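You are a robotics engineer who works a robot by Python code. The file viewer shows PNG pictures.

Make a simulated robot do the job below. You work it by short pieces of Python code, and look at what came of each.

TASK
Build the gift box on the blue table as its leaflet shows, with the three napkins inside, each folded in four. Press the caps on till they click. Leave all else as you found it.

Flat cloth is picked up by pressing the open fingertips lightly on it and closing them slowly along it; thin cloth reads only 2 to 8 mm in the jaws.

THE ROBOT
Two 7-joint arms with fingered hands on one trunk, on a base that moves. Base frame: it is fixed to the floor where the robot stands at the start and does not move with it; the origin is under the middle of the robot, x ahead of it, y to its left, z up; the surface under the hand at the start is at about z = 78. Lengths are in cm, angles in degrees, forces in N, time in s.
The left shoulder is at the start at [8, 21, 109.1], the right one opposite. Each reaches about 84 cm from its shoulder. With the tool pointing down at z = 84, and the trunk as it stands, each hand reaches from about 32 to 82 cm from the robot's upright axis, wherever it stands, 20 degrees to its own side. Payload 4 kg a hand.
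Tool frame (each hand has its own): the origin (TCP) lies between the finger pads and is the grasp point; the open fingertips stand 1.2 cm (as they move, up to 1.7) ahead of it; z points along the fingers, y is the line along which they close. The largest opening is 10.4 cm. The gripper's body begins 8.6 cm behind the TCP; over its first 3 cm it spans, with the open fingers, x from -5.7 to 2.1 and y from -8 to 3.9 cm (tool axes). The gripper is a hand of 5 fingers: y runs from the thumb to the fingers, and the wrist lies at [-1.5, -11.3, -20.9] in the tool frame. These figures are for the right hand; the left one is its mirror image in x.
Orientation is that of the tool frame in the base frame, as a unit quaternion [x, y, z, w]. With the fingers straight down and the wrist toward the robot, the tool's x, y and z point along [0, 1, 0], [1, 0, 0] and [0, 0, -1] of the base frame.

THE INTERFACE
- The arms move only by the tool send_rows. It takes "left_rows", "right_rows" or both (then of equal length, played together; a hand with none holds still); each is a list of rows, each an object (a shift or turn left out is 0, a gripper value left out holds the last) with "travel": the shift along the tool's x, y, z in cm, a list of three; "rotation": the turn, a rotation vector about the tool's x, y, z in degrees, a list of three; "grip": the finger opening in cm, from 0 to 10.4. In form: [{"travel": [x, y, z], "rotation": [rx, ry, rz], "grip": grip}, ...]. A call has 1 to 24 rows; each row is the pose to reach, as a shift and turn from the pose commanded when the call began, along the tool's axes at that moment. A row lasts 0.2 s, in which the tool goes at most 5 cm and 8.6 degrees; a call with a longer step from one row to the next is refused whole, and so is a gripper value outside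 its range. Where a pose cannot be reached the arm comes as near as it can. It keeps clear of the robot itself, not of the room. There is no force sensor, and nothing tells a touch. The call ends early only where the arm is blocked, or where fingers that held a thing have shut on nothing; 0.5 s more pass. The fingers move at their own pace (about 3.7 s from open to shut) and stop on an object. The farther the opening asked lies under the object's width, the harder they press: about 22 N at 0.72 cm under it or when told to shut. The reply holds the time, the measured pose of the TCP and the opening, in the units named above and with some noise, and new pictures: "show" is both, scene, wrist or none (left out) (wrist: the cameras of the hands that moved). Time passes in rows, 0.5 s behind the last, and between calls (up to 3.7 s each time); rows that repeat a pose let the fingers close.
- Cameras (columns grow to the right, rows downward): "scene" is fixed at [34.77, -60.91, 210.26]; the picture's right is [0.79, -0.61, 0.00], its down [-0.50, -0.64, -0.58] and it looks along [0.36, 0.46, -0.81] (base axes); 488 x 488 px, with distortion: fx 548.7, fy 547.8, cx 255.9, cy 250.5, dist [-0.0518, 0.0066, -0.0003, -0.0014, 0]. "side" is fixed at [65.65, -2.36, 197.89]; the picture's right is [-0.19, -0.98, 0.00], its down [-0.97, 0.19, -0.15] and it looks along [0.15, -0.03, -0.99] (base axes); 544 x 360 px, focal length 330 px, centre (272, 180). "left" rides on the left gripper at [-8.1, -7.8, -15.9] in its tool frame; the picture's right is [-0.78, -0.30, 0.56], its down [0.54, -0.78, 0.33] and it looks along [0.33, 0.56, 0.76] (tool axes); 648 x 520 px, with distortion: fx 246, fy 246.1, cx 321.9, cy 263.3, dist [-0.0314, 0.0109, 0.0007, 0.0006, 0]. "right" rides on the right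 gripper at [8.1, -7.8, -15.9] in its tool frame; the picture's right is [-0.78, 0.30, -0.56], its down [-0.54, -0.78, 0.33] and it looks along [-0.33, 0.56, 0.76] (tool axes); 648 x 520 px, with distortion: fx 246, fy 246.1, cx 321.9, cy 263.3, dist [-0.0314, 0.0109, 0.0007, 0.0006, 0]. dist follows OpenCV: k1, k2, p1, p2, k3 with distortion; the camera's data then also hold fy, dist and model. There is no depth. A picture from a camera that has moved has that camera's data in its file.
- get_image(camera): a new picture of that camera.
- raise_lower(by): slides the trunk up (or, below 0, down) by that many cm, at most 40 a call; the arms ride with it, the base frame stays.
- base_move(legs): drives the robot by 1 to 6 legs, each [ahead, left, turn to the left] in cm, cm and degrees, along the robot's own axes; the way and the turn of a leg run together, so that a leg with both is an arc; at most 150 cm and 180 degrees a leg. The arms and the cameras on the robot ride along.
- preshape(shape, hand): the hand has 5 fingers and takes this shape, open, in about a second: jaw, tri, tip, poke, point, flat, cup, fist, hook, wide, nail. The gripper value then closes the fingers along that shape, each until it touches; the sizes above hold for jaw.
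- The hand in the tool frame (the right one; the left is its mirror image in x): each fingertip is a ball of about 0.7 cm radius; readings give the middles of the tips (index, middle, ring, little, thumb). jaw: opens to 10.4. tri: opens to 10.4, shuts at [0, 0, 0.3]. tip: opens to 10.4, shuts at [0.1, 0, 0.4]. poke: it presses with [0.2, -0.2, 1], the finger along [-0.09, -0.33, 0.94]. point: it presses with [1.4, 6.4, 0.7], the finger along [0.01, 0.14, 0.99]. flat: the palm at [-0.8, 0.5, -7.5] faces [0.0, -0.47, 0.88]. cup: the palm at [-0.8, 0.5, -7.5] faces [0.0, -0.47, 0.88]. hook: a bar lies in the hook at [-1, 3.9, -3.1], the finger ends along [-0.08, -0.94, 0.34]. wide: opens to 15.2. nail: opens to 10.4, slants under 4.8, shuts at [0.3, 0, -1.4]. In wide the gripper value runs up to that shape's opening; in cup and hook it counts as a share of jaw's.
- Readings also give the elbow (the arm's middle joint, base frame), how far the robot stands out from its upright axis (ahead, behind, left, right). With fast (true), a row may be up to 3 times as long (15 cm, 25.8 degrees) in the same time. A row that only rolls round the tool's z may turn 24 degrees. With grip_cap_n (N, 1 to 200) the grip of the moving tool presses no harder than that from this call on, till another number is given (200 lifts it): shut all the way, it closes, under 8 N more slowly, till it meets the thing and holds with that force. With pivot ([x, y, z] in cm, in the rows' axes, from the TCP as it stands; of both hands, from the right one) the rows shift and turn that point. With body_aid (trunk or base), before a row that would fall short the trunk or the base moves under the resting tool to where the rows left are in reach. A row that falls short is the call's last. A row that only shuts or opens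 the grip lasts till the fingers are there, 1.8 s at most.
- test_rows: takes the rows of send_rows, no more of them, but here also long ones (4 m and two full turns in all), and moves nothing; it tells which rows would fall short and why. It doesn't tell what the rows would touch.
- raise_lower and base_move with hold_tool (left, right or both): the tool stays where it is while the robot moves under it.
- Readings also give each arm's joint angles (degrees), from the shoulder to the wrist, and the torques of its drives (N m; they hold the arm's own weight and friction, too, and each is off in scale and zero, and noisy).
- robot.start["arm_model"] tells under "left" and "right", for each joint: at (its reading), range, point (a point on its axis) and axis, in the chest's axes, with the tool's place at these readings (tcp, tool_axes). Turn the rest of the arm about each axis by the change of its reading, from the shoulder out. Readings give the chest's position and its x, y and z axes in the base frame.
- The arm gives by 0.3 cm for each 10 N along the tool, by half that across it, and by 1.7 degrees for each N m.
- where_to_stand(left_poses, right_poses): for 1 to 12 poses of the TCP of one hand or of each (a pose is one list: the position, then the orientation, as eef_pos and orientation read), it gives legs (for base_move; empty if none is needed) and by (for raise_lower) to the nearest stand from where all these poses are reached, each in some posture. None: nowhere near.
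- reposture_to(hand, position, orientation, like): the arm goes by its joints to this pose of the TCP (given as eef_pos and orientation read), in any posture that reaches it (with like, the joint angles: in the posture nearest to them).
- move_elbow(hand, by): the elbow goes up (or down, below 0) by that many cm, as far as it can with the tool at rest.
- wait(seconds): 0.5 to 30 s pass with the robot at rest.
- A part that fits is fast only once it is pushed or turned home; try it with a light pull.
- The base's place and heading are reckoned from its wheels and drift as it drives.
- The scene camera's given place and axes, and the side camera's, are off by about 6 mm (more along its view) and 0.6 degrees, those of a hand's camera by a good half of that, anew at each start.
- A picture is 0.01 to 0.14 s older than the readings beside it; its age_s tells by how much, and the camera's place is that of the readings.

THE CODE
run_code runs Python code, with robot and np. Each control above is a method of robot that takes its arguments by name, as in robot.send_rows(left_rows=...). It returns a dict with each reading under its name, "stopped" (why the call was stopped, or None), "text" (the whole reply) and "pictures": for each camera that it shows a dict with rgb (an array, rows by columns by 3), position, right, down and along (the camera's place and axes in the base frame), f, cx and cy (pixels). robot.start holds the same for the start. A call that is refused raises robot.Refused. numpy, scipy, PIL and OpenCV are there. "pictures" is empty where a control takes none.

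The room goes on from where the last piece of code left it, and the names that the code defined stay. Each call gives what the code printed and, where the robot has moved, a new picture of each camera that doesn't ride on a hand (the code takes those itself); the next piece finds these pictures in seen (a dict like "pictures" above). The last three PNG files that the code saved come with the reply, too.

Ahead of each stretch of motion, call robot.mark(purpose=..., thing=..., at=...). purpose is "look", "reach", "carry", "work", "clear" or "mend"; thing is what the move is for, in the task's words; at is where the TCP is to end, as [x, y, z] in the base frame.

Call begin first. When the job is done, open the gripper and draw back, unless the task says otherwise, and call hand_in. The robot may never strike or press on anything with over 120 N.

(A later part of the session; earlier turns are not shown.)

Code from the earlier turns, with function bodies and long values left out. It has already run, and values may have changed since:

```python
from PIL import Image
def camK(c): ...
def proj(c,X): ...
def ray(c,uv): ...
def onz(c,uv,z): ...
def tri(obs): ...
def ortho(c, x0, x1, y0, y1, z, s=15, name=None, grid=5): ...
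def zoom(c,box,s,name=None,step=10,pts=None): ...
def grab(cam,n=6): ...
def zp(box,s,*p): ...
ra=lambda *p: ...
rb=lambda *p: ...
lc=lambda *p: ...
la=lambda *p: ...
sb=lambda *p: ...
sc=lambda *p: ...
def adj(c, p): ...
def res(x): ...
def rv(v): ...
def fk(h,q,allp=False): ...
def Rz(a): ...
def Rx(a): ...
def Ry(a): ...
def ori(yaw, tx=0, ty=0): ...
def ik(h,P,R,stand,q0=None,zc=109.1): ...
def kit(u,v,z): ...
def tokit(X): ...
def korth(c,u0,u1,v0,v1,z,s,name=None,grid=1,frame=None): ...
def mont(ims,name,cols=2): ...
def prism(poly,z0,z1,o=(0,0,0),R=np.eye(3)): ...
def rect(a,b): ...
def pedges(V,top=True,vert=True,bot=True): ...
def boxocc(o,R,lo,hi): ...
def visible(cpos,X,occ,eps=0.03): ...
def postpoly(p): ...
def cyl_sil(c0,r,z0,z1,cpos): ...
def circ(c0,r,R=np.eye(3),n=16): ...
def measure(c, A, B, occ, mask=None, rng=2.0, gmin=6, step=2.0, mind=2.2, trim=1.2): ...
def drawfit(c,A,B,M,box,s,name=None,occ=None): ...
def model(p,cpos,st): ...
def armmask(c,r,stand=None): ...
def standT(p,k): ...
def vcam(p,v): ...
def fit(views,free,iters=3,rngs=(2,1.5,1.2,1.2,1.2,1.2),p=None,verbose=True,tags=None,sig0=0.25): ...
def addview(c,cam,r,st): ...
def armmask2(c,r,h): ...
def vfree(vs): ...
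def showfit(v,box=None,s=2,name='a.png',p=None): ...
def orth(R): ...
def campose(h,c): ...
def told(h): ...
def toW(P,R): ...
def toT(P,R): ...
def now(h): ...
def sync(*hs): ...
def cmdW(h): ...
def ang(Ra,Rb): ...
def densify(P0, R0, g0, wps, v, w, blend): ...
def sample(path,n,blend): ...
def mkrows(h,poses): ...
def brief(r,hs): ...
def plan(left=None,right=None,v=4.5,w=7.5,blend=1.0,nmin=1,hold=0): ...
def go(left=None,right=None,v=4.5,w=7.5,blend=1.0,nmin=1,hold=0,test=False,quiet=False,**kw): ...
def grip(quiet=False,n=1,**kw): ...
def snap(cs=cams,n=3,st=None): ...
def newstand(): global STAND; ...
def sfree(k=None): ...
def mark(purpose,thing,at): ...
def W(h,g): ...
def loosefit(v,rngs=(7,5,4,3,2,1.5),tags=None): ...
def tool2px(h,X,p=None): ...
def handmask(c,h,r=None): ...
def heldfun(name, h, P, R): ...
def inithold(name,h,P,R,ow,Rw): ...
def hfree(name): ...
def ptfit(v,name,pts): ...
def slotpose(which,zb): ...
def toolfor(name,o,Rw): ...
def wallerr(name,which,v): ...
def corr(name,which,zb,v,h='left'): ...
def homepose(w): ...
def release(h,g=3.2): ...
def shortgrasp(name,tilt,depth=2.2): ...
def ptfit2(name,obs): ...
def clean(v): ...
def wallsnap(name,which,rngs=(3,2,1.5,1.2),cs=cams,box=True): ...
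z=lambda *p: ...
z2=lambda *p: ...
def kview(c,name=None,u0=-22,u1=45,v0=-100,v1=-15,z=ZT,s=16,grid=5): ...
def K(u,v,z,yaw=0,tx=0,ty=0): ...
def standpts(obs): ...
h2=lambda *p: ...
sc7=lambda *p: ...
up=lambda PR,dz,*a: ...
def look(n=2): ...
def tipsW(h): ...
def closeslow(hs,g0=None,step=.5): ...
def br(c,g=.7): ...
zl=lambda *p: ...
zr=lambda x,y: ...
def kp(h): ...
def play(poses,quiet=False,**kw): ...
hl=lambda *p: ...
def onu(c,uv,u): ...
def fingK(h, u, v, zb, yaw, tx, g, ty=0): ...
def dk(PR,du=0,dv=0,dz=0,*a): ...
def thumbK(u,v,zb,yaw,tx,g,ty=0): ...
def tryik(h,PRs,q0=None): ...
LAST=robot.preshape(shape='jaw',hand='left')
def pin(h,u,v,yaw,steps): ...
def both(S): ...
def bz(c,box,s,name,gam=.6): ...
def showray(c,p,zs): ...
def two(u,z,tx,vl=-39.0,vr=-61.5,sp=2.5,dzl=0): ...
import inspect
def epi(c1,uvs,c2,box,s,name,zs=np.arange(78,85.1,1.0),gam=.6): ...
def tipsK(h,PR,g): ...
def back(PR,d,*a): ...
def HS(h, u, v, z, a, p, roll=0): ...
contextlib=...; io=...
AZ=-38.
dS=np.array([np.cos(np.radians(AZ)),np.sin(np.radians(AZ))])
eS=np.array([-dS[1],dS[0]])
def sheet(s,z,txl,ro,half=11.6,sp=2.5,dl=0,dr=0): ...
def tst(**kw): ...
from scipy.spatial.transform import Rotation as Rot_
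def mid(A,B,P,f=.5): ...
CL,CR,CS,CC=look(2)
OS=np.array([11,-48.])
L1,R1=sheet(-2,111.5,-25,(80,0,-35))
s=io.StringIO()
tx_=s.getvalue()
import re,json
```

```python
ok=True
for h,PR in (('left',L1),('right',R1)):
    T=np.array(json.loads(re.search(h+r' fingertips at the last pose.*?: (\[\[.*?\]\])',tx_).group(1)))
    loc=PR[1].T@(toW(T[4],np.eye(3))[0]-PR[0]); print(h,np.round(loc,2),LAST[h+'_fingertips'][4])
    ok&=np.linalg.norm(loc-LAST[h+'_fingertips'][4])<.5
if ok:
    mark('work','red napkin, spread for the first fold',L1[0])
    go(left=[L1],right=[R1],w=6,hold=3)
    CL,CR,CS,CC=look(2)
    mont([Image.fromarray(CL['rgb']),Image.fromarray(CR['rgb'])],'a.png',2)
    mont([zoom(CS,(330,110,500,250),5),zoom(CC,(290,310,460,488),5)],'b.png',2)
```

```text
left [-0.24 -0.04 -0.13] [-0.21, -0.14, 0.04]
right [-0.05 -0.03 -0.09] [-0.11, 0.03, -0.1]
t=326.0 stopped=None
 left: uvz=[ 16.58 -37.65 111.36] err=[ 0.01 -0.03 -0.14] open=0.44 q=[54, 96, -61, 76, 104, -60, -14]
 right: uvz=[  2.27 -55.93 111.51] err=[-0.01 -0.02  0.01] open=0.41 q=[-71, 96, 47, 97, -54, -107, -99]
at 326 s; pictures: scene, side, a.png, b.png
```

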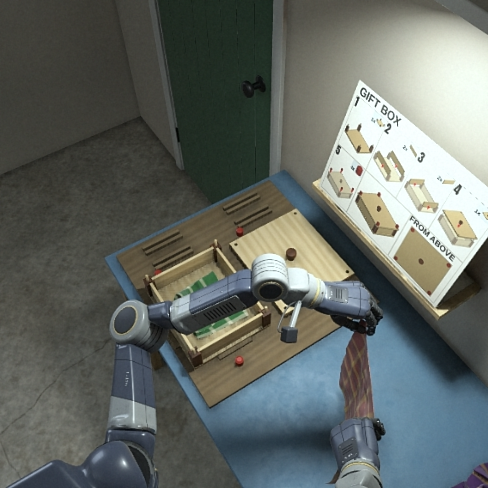

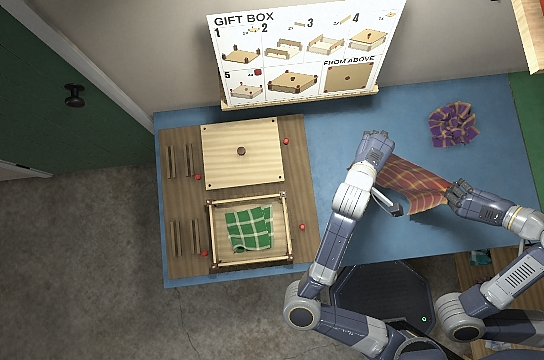

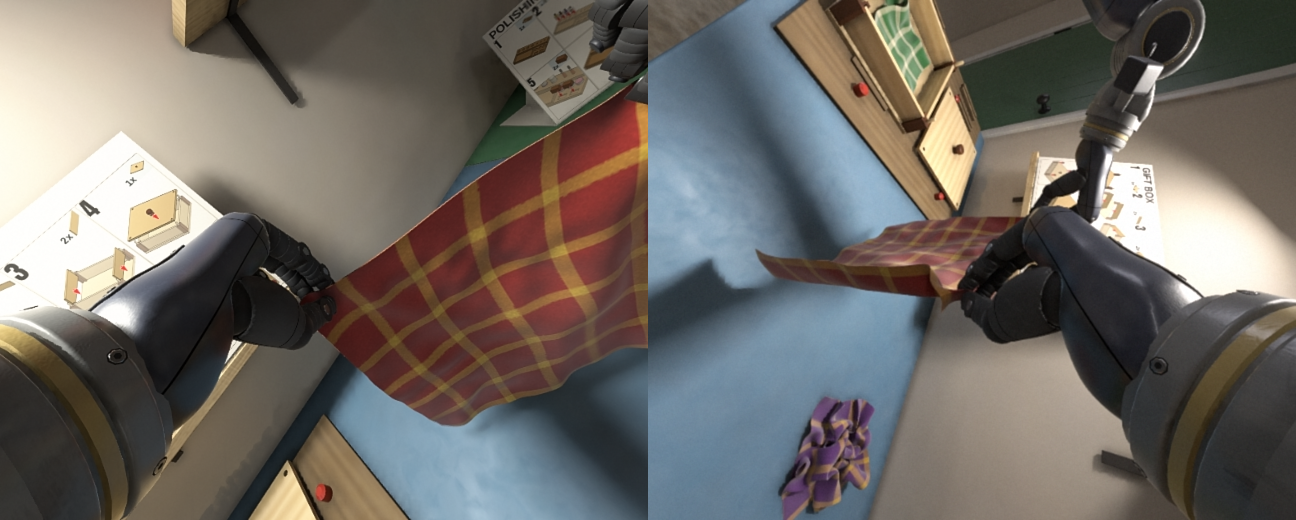

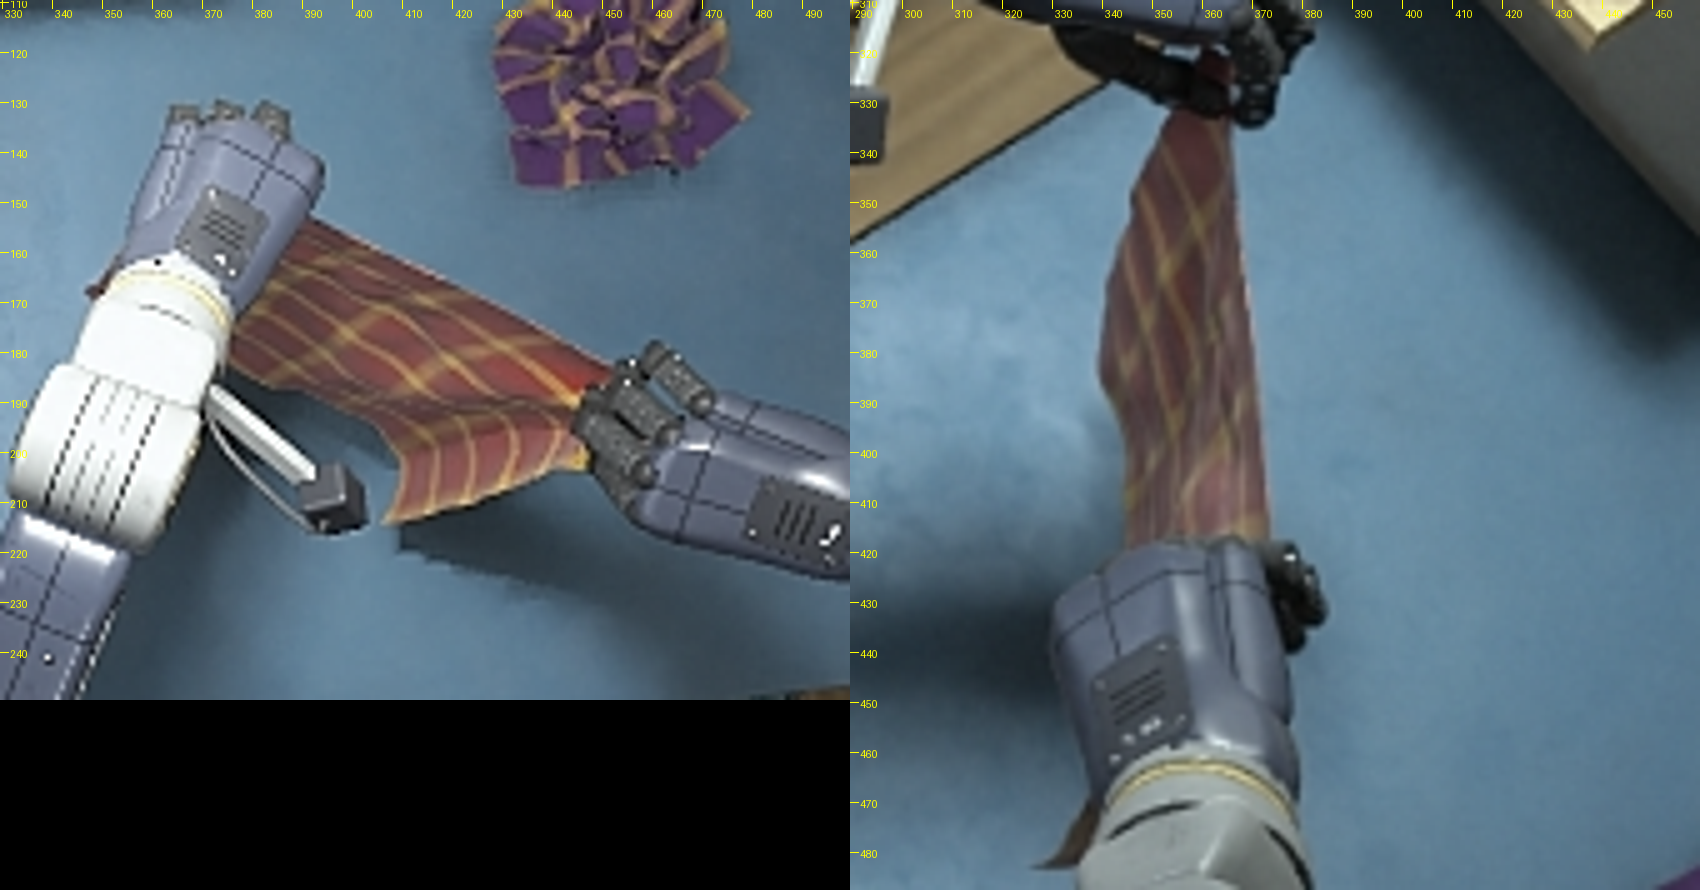

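```python
X,e=tri([(CS,(405,214)),(CR,(108,252)),(CC,(326,483))]); print('FR',tokit(X),e)
def st(p): p=np.array(p); return np.round([(p[:2]-OS)@dS,(p[:2]-OS)@eS,p[2]],1)
print(st(tokit(X)))
wp=[sheet(s,z,tl,ro,sp=sp) for s,z,tl,ro,sp in [(2.5,107.3,-22,(80,0,-33),2.5),(9,102.5,-15,(82,0,-28),2.5),(15,97,-10,(85,0,-22),2.5),(21,90.5,-10,(85,0,-20),2.0)]]
tst(left=[w[0] for w in wp],right=[w[1] for w in wp])
wp2=wp+[sheet(s,z,tl,ro,sp=sp) for s,z,tl,ro,sp in [(13,89.5,-25,(85,0,-30),2.5),(4.7,80.5,-35,(85,0,-35),2.5)]]
tst(left=[w[0] for w in wp2],right=[w[1] for w in wp2],v=5)
```

```text
FR [ -1.01 -53.8   82.87] [0.24, 0.29, 0.22]
[ -5.9 -12.   82.9]
['14 rows; left hand would fall short: row 14 (row 14: joint 4 at its end (1 is at the shoulder); short by 1.5 cm and 0.0 degrees; no clear posture reaches the last pose from here; it does with the base 10.0 cm ahead and 0.0 to the left; it does with the tool turned by [1.0, -30.0, 4.0] degrees about ']
['22 rows; every row is in reach']
at 327 s; pictures: scene, side
```

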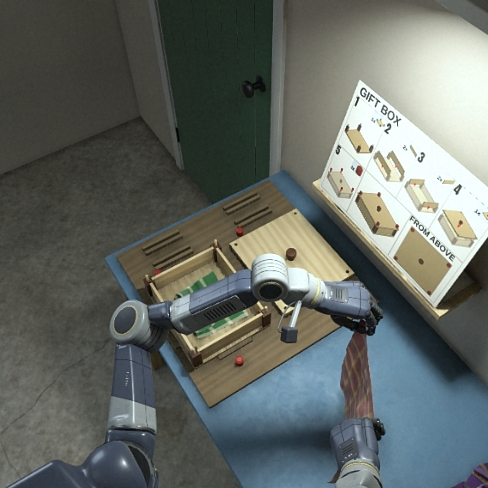

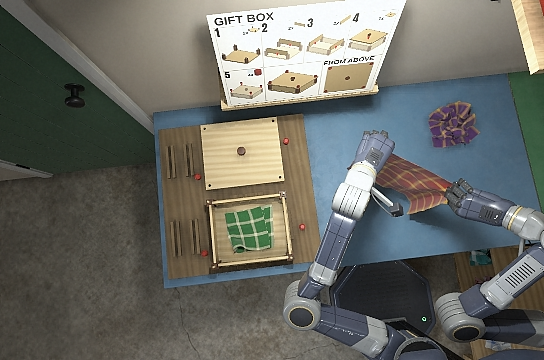

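```python
wp=[sheet(s,z,tl,ro,sp=sp) for s,z,tl,ro,sp in [(2.5,107.3,-26,(80,0,-33),2.5),(9,102.5,-28,(82,0,-28),2.5),(15,97,-30,(85,0,-22),2.5),(21,90.5,-32,(85,0,-20),2.0)]]
s=io.StringIO()
with contextlib.redirect_stdout(s): go(left=[w[0] for w in wp],right=[w[1] for w in wp],test=True)
print(s.getvalue()[:200])
if 'every row' in s.getvalue():
    mark('work','red napkin, first fold',wp[-1][0][0])
    go(left=[w[0] for w in wp],right=[w[1] for w in wp])
    CL,CR,CS,CC=look(2)
    mont([Image.fromarray(CL['rgb']),Image.fromarray(CR['rgb'])],'a.png',2)
    mont([kview(CS,None,-10,45,-85,-25,s=14),kview(CC,None,-10,45,-85,-25,s=14)],'b.png',2)
```

```text
14 rows; every row is in reach
left fingertips at the last pose, as now bent (base frame): [[99.6, -52.2, 90.8], [100.7, -50.6, 90.9], [101.4, -49.0, 90.9], [102.1, -47.6, 92.0], [98.9, -50.8, 90.5]]

t=330.8 stopped=None
 left: uvz=[ 34.68 -51.85  90.32] err=[-0.01 -0.07 -0.18] open=0.44 q=[15, 76, -62, 34, 102, -33, -47]
 right: uvz=[ 20.42 -70.14  90.43] err=[ 0.01 -0.07 -0.07] open=0.41 q=[-28, 88, 80, 58, -41, -96, -117]
at 331 s; pictures: scene, side, a.png, b.png
```

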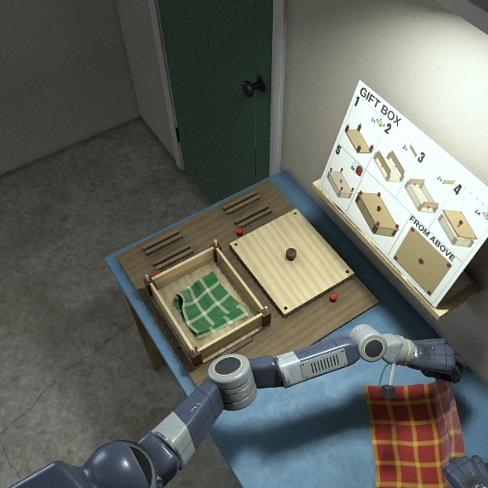

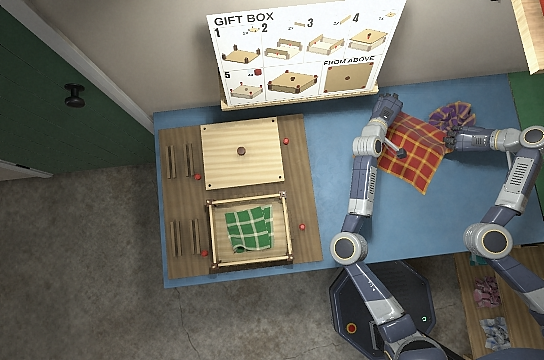

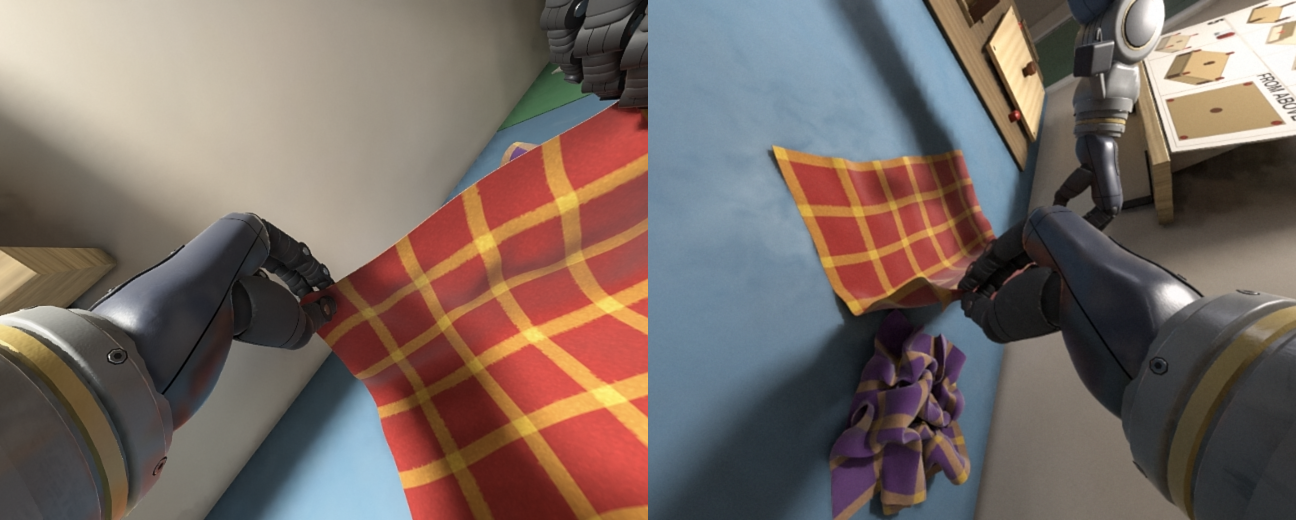

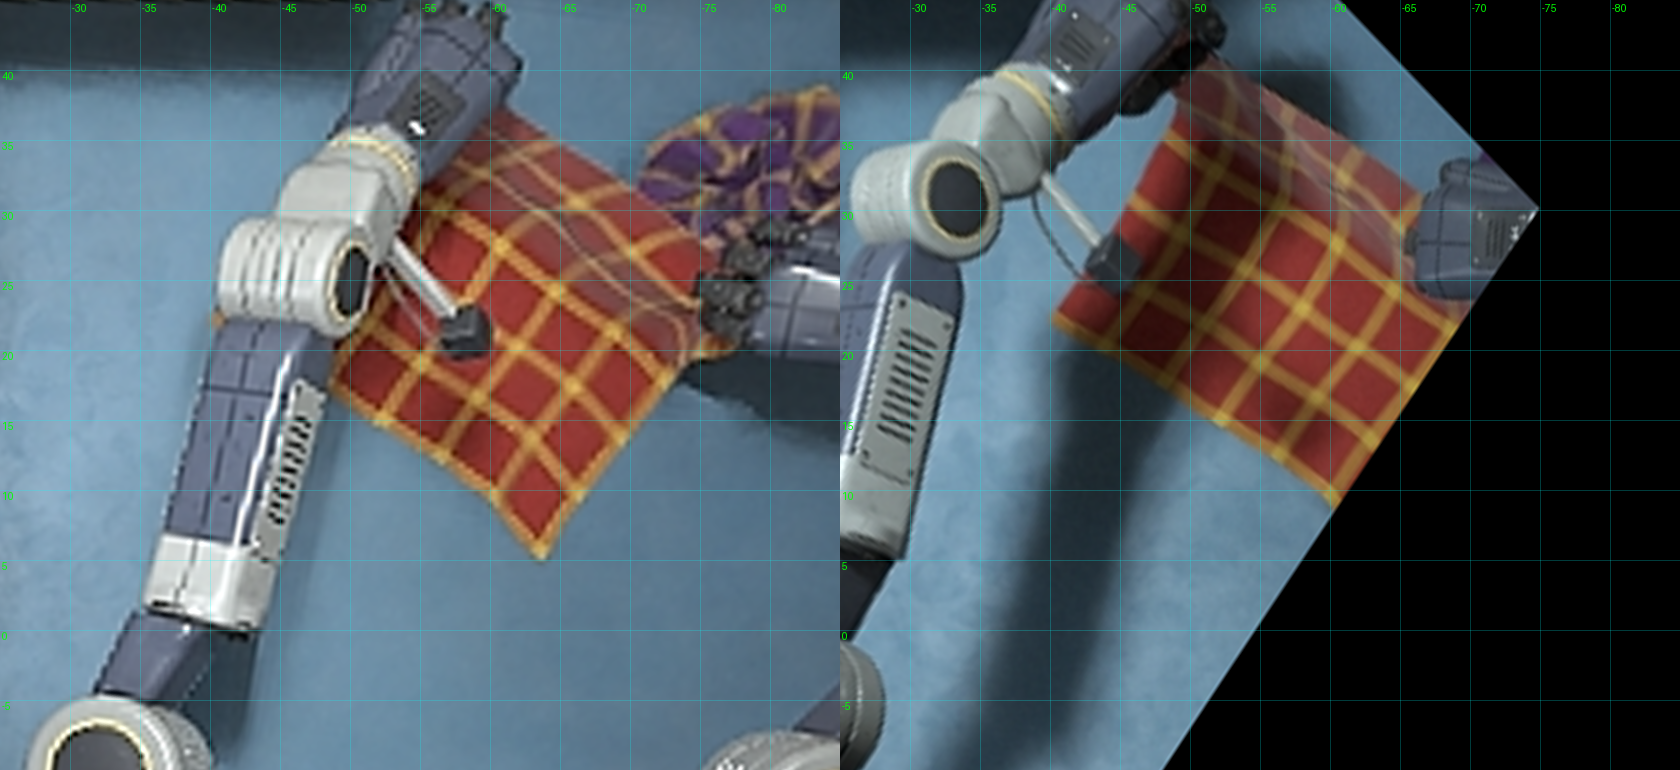

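```python
OS=OS-0.8*eS
wp=[sheet(s,z,tl,ro,sp=sp,dl=-.4,dr=.4) for s,z,tl,ro,sp in [(18,91.2,-32,(85,0,-24),2.0),(13.6,89.6,-33,(85,0,-30),2.0),(9.8,86.2,-35,(85,0,-35),2.0),(7.2,82.6,-37,(85,0,-38),1.5),(6.0,80.6,-38,(85,0,-40),1.2)]]
print(tipsK('left',wp[-1][0],.4),tipsK('right',wp[-1][1],.4))
s=io.StringIO()
with contextlib.redirect_stdout(s): go(left=[w[0] for w in wp],right=[w[1] for w in wp],test=True)
print(s.getvalue()[:200])
if 'every row' in s.getvalue():
    mark('work','red napkin, first fold',wp[-1][0][0])
    go(left=[w[0] for w in wp],right=[w[1] for w in wp])
    CL,CR,CS,CC=look(2)
    mont([Image.fromarray(CL['rgb']),Image.fromarray(CR['rgb'])],'a.png',2)
    mont([kview(CS,None,-10,45,-85,-25,s=14),kview(CC,None,-10,45,-85,-25,s=14)],'b.png',2)
```

```text
[[ 22.4 -44.   80.9]
 [ 23.5 -42.7  80.9]
 [ 24.4 -41.3  81.2]
 [ 24.6 -39.5  82.4]
 [ 21.6 -42.6  79.7]] [[  8.3 -60.8  79.9]
 [  9.6 -60.9  81. ]
 [ 10.6 -60.9  82.4]
 [ 10.8 -60.9  84.5]
 [  8.5 -62.7  80.4]]
12 rows; every row is in reach
left fingertips at the last pose, as now bent (base frame): [[87.7, -42.2, 81.1], [88.8, -40.7, 81.1], [89.6, -39.0, 81.0], [90.2, -37.5, 82.1], [87.1, -40.8, 80.6]]
rig
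t=334.0 stopped=None
 left: uvz=[ 21.96 -42.99  80.5 ] err=[-0.1  -0.05 -0.1 ] open=0.44 q=[48, 49, -68, 70, 99, -30, -57]
 right: uvz=[  8.42 -61.8   80.54] err=[ 0.01 -0.09 -0.06] open=0.41 q=[-68, 69, 96, 102, -16, -82, -139]
at 334 s; pictures: scene, side, a.png, b.png
```

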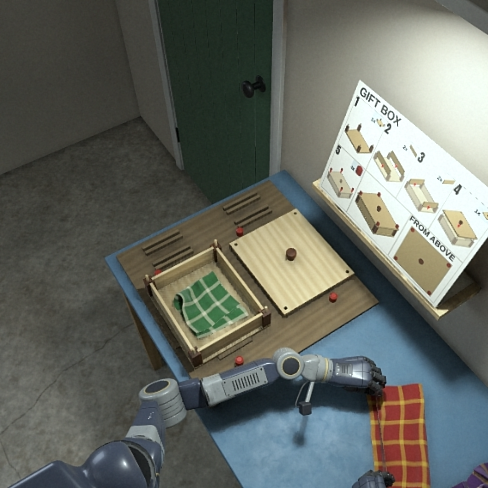

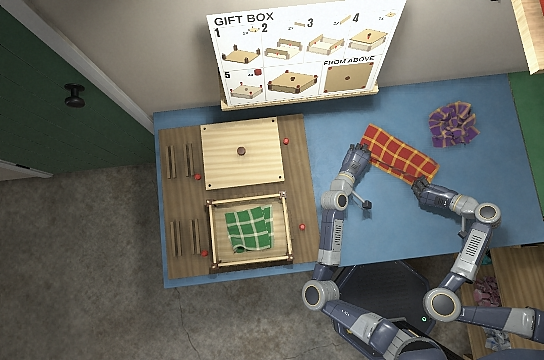

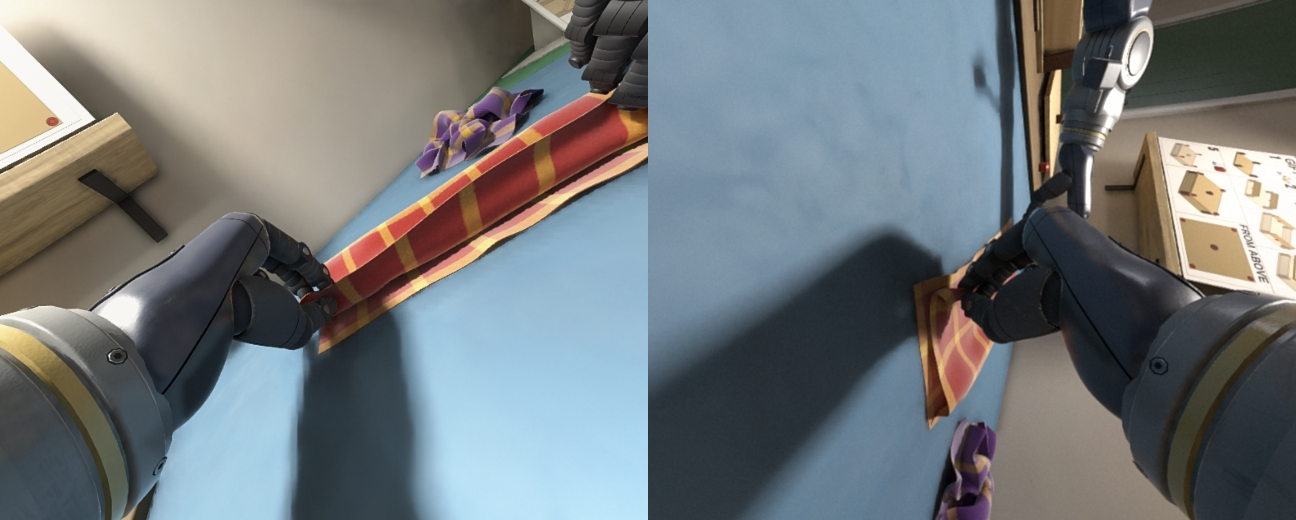

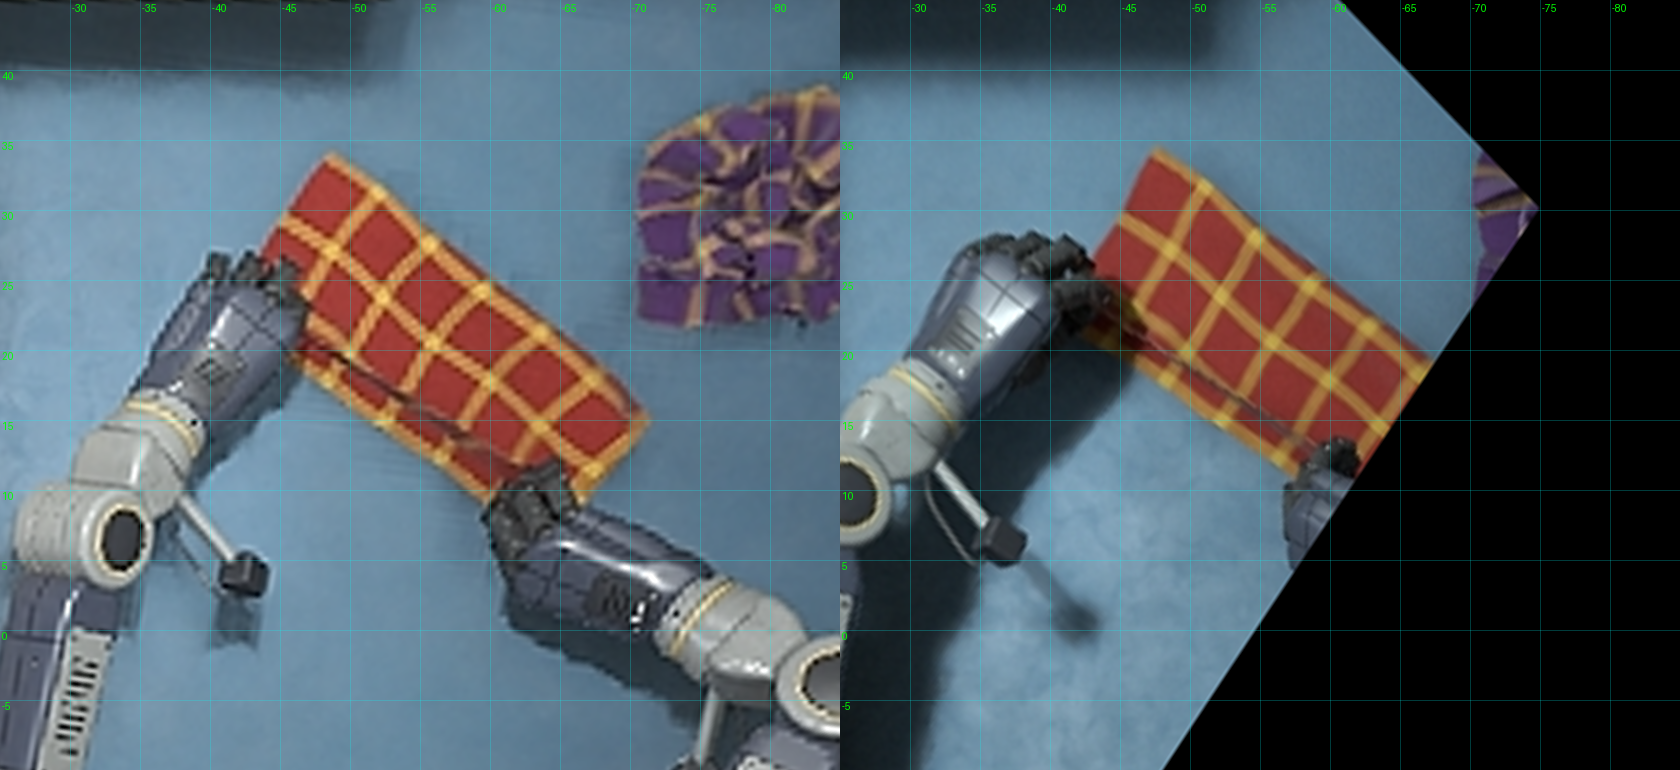

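```python
bz(CR,(250,210,400,440),4.5,'a.png',.6); bz(CL,(290,70,648,370),4,'b.png',.8)
```

```text
at 334 s; pictures: a.png, b.png
```

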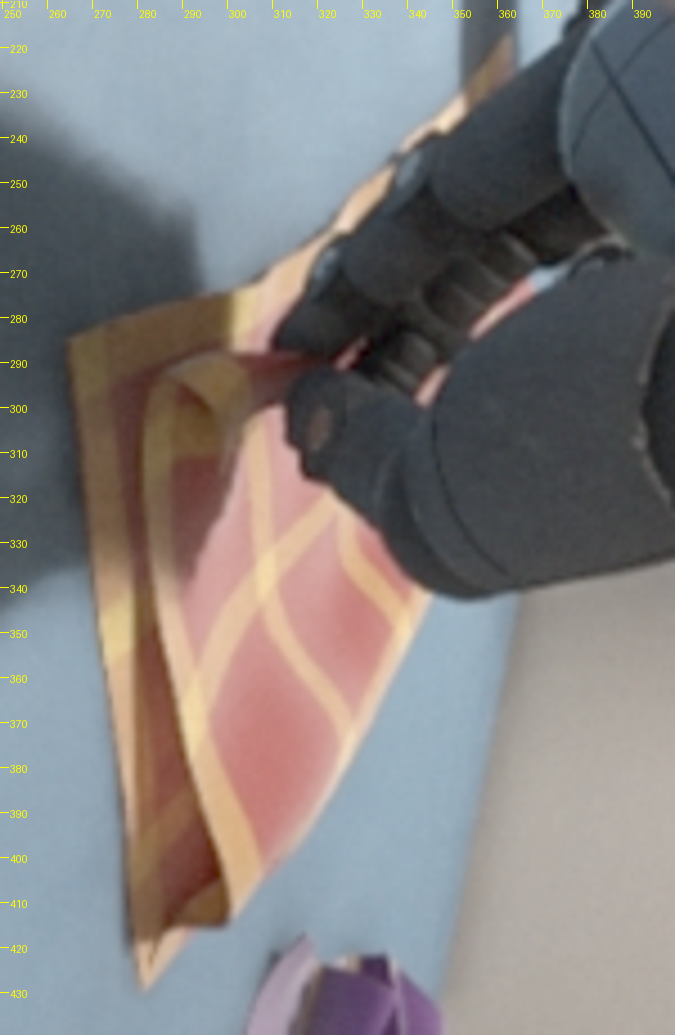

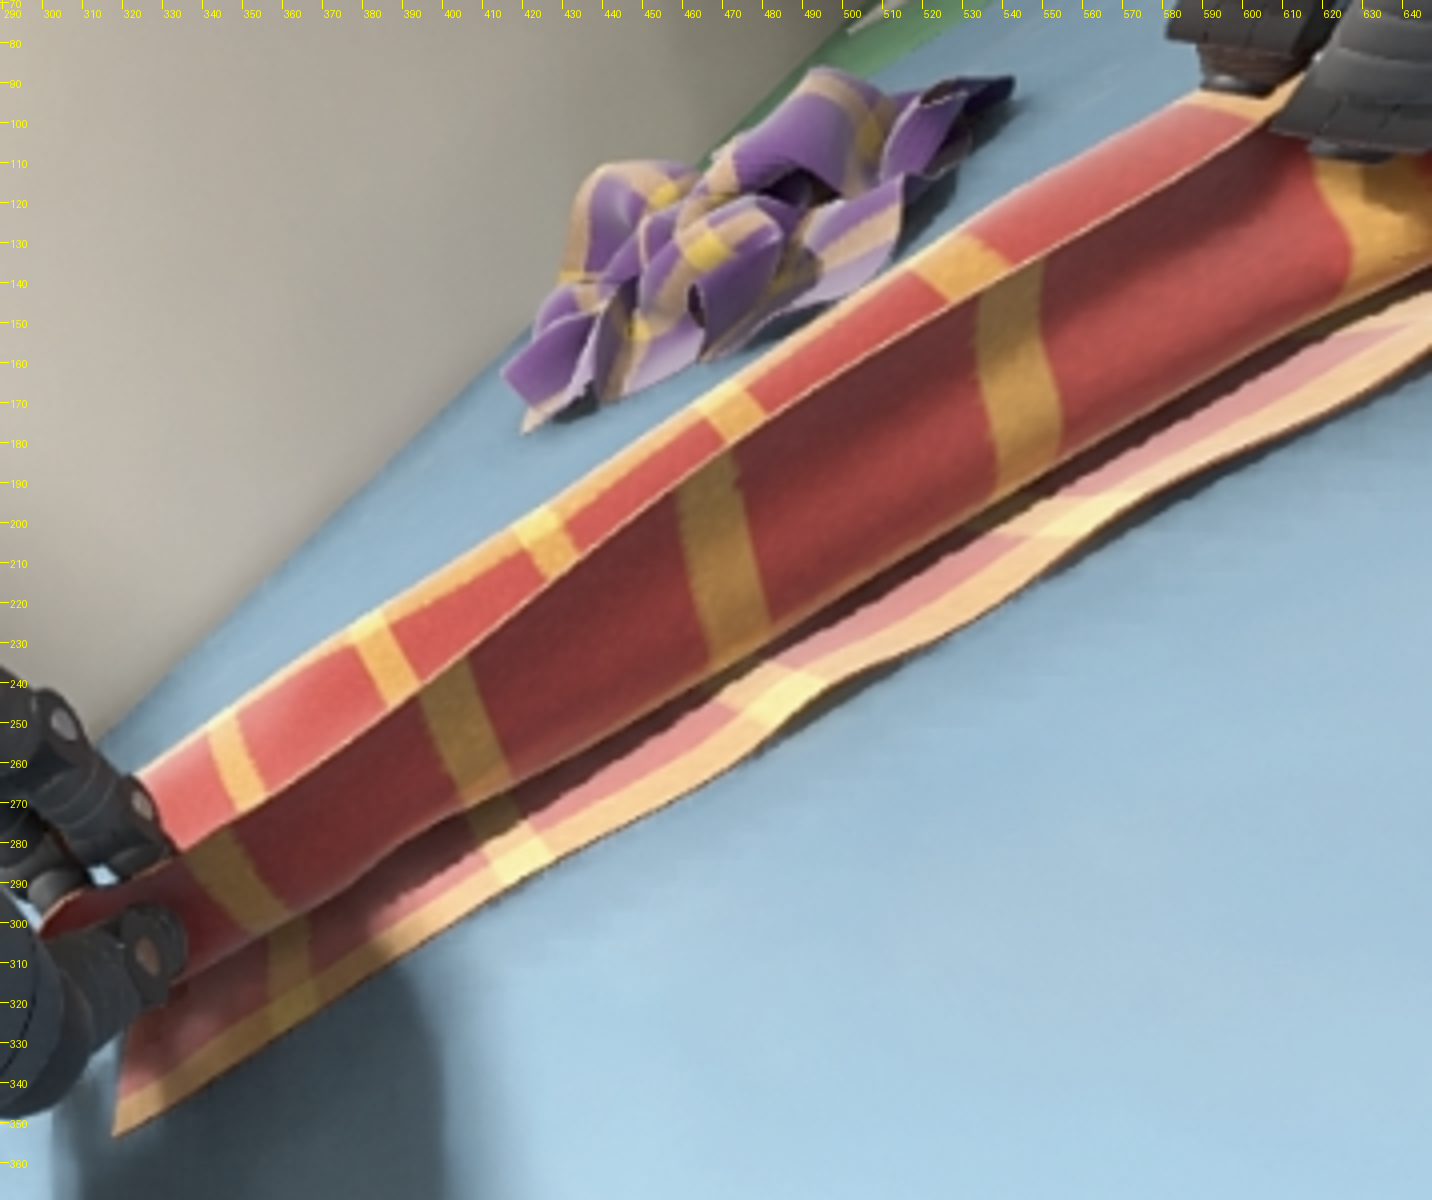

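```python
def sp_(s,t,z,*o): a=OS+dS*s+eS*t; return K(a[0],a[1],z,*o)
A=sheet(5.0,80.6,-38,(85,0,-40),dl=-.4,dr=.4)
mark('clear','red napkin',A[0][0])
go(left=[A[0][:2]+(0,1.0)],right=[A[1][:2]+(0,1.0)],quiet=True)
play({'left':[toT(*A[0][:2])+(g,) for g in (1.2,2.2)],'right':[toT(*A[1][:2])+(g,) for g in (1.2,2.4)]},quiet=True)
Lw=[sp_(2.0,12.2,83.5,AZ,-34,0)+(2.6,2.0),sp_(4,8,89,-5,-20,0)+(4,3.5),sp_(10,0,89,50,-8,0)+(5.5,3.5)]
Rw=[sp_(3.0,-12.6,84,85,0,-38)+(2.8,2.0),K(6,-72,89,55,-10,-20)+(3.4,3.5),K(10,-86,90,0,-15,0)+(3.4,3.5)]
tst(left=Lw,right=Rw)
go(left=Lw,right=Rw)
CL,CR,CS,CC=look(2)
mont([Image.fromarray(CL['rgb']),Image.fromarray(CR['rgb'])],'a.png',2)
mont([kview(CS,None,-5,45,-85,-30,s=16),kview(CL,None,-5,45,-85,-30,s=16)],'b.png',2)
```

```text
['15 rows; every row is in reach']
t=340.2 stopped=None
 left: uvz=[ 18.32 -54.94  88.96] err=[-0.06 -0.15 -0.04] open=5.4 q=[-9, 76, -59, 52, 12, -109, 89]
 right: uvz=[  9.93 -86.    89.94] err=[-0.07  0.   -0.06] open=3.37 q=[-40, 94, 94, 110, -40, -70, -82]
at 340 s; pictures: scene, side, a.png, b.png
```

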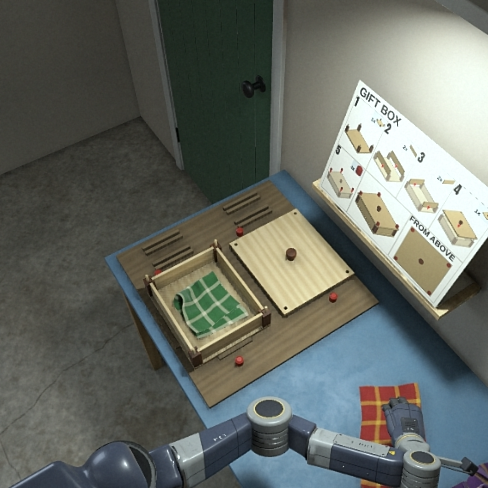

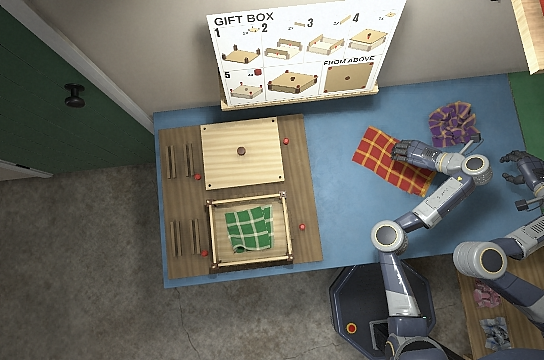

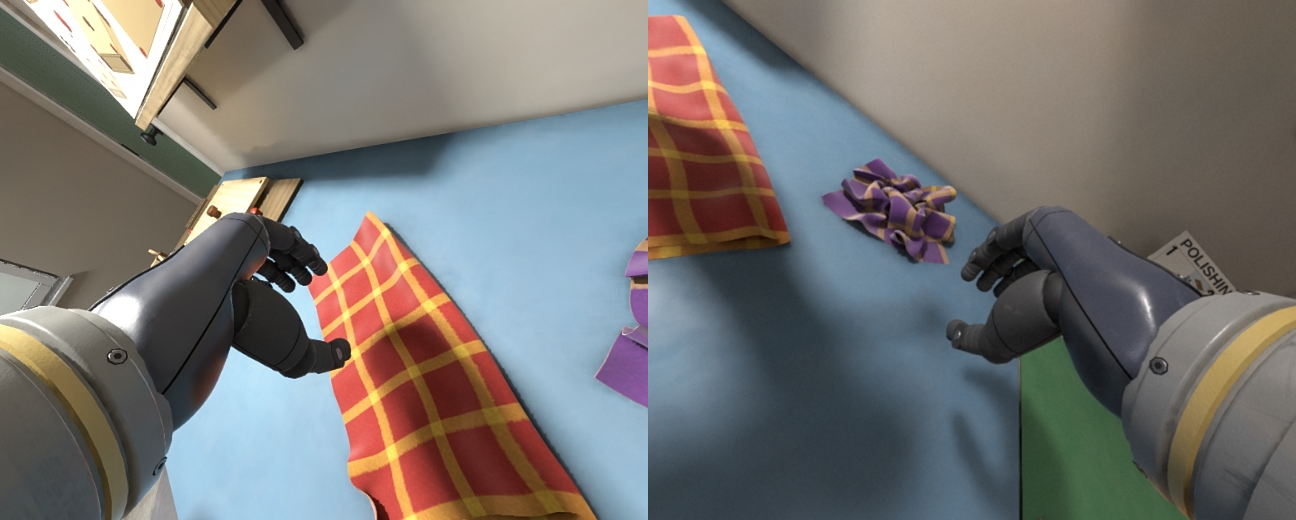

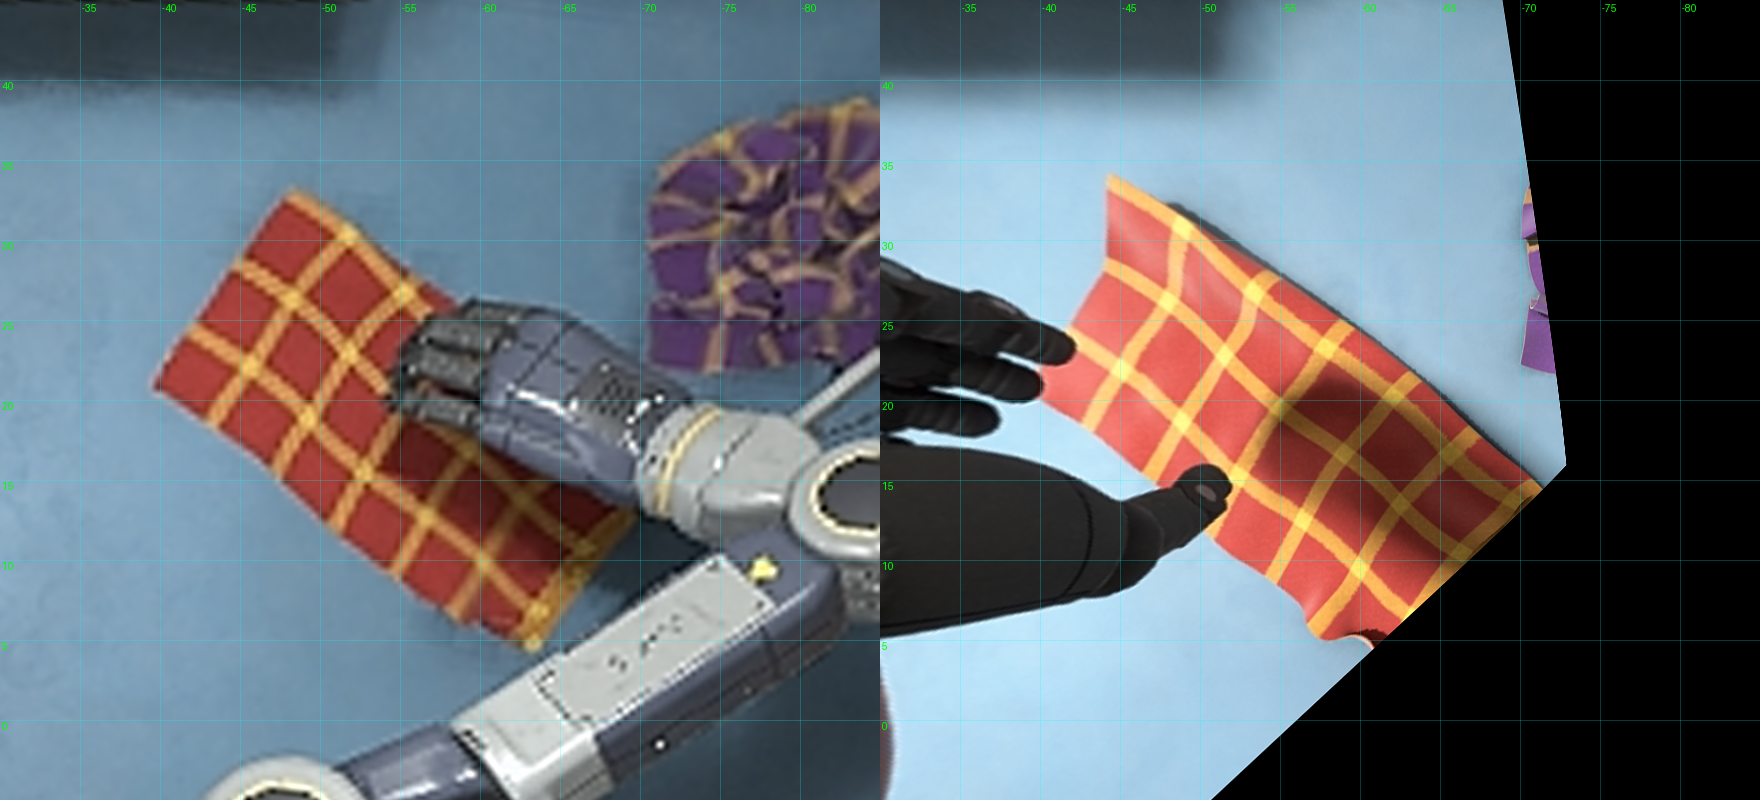

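```python
C2=OS+dS*10.0+eS*(-0.4); print(C2)
PR=K(C2[0],C2[1],78.85,52,-1.2,0)
mark('reach','red napkin, middle of the strip',PR[0])
go(left=[up(PR,2.5,5.6,3.0),PR+(5.6,1.0)])
print(LAST['left_fingertips']); print(np.round([tokit(t) for t in tipsW('left')],2))
CL,CR,CS,CC=look(2)
mont([zoom(CL,(230,130,560,460),3),zoom(CR,(0,0,250,280),3.5)],'a.png',2)
```

```text
[ 18.14 -55.1 ]
t=341.9 stopped=None
 left: uvz=[ 18.06 -55.29  79.03] err=[-0.08 -0.19  0.18] open=5.4 q=[-9, 68, -58, 47, 14, -100, 94]
[[-0.65, 3.36, 0.46], [1.09, 3.47, 0.46], [2.67, 3.52, -0.04], [4.31, 3.7, -1.15], [0.08, -3.48, 0.26]]
[[ 20.66 -53.05  78.63]
 [ 19.36 -51.88  78.63]
 [ 18.15 -50.87  79.13]
 [ 16.96 -49.73  80.25]
 [ 15.85 -57.97  78.71]]
at 342 s; pictures: scene, side, a.png
```

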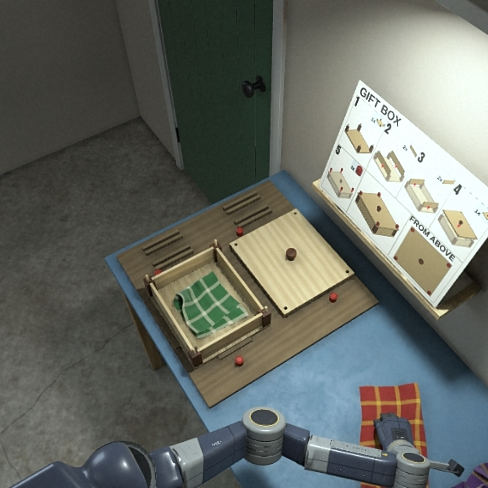

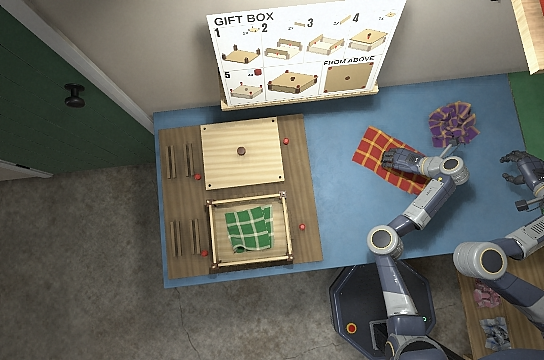

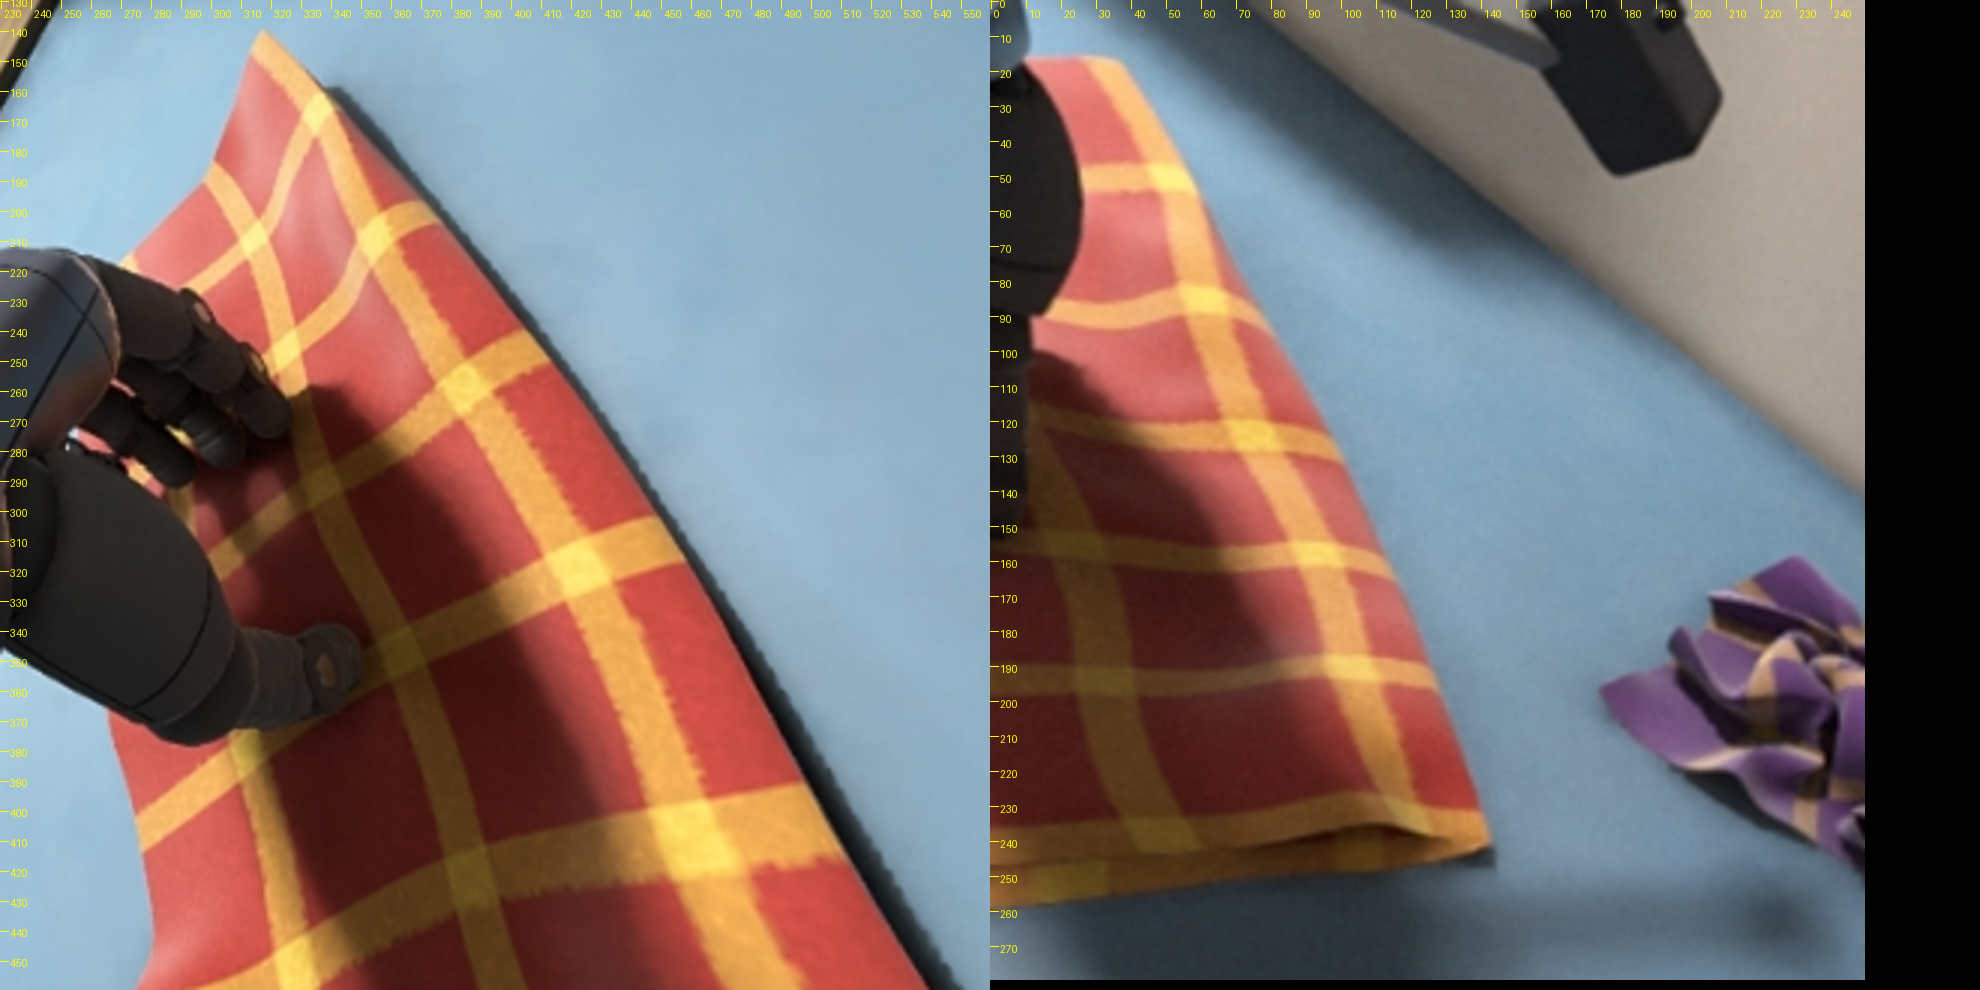

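```python
T0=np.array([tokit(t) for t in tipsW('left')])
r=play({'left':pin('left',C2[0],C2[1],52,[(78.7,-1.2,5.6),(78.7,-1.2,5.0),(78.7,-1.3,4.6)])})
print(LAST['left_fingertips']); print(np.round([tokit(t) for t in tipsW('left')],2))
CL,CR,CS,CC=look(2)
mont([zoom(CL,(230,130,560,460),3),zoom(CR,(0,0,250,280),3.5)],'a.png',2)
mont([kview(CS,None,-5,45,-85,-30,s=14),kview(CC,None,-5,45,-85,-30,s=14)],'b.png',2)
```

```text
t=343.2 stopped=None
 left: uvz=[ 18.11 -55.21  78.92] err=[-0.03 -0.11  0.22] open=3.18 q=[-9, 68, -59, 47, 14, -100, 94]
[[-0.64, 2.09, 0.35], [1.11, 2.35, 0.28], [2.77, 1.98, -0.03], [4.21, 2.2, -1.19], [-0.07, -1.6, 0.07]]
[[ 19.92 -53.96  78.62]
 [ 18.7  -52.67  78.69]
 [ 17.16 -51.94  78.99]
 [ 16.15 -50.9   80.15]
 [ 17.18 -56.51  78.81]]
at 343 s; pictures: scene, side, a.png, b.png
```

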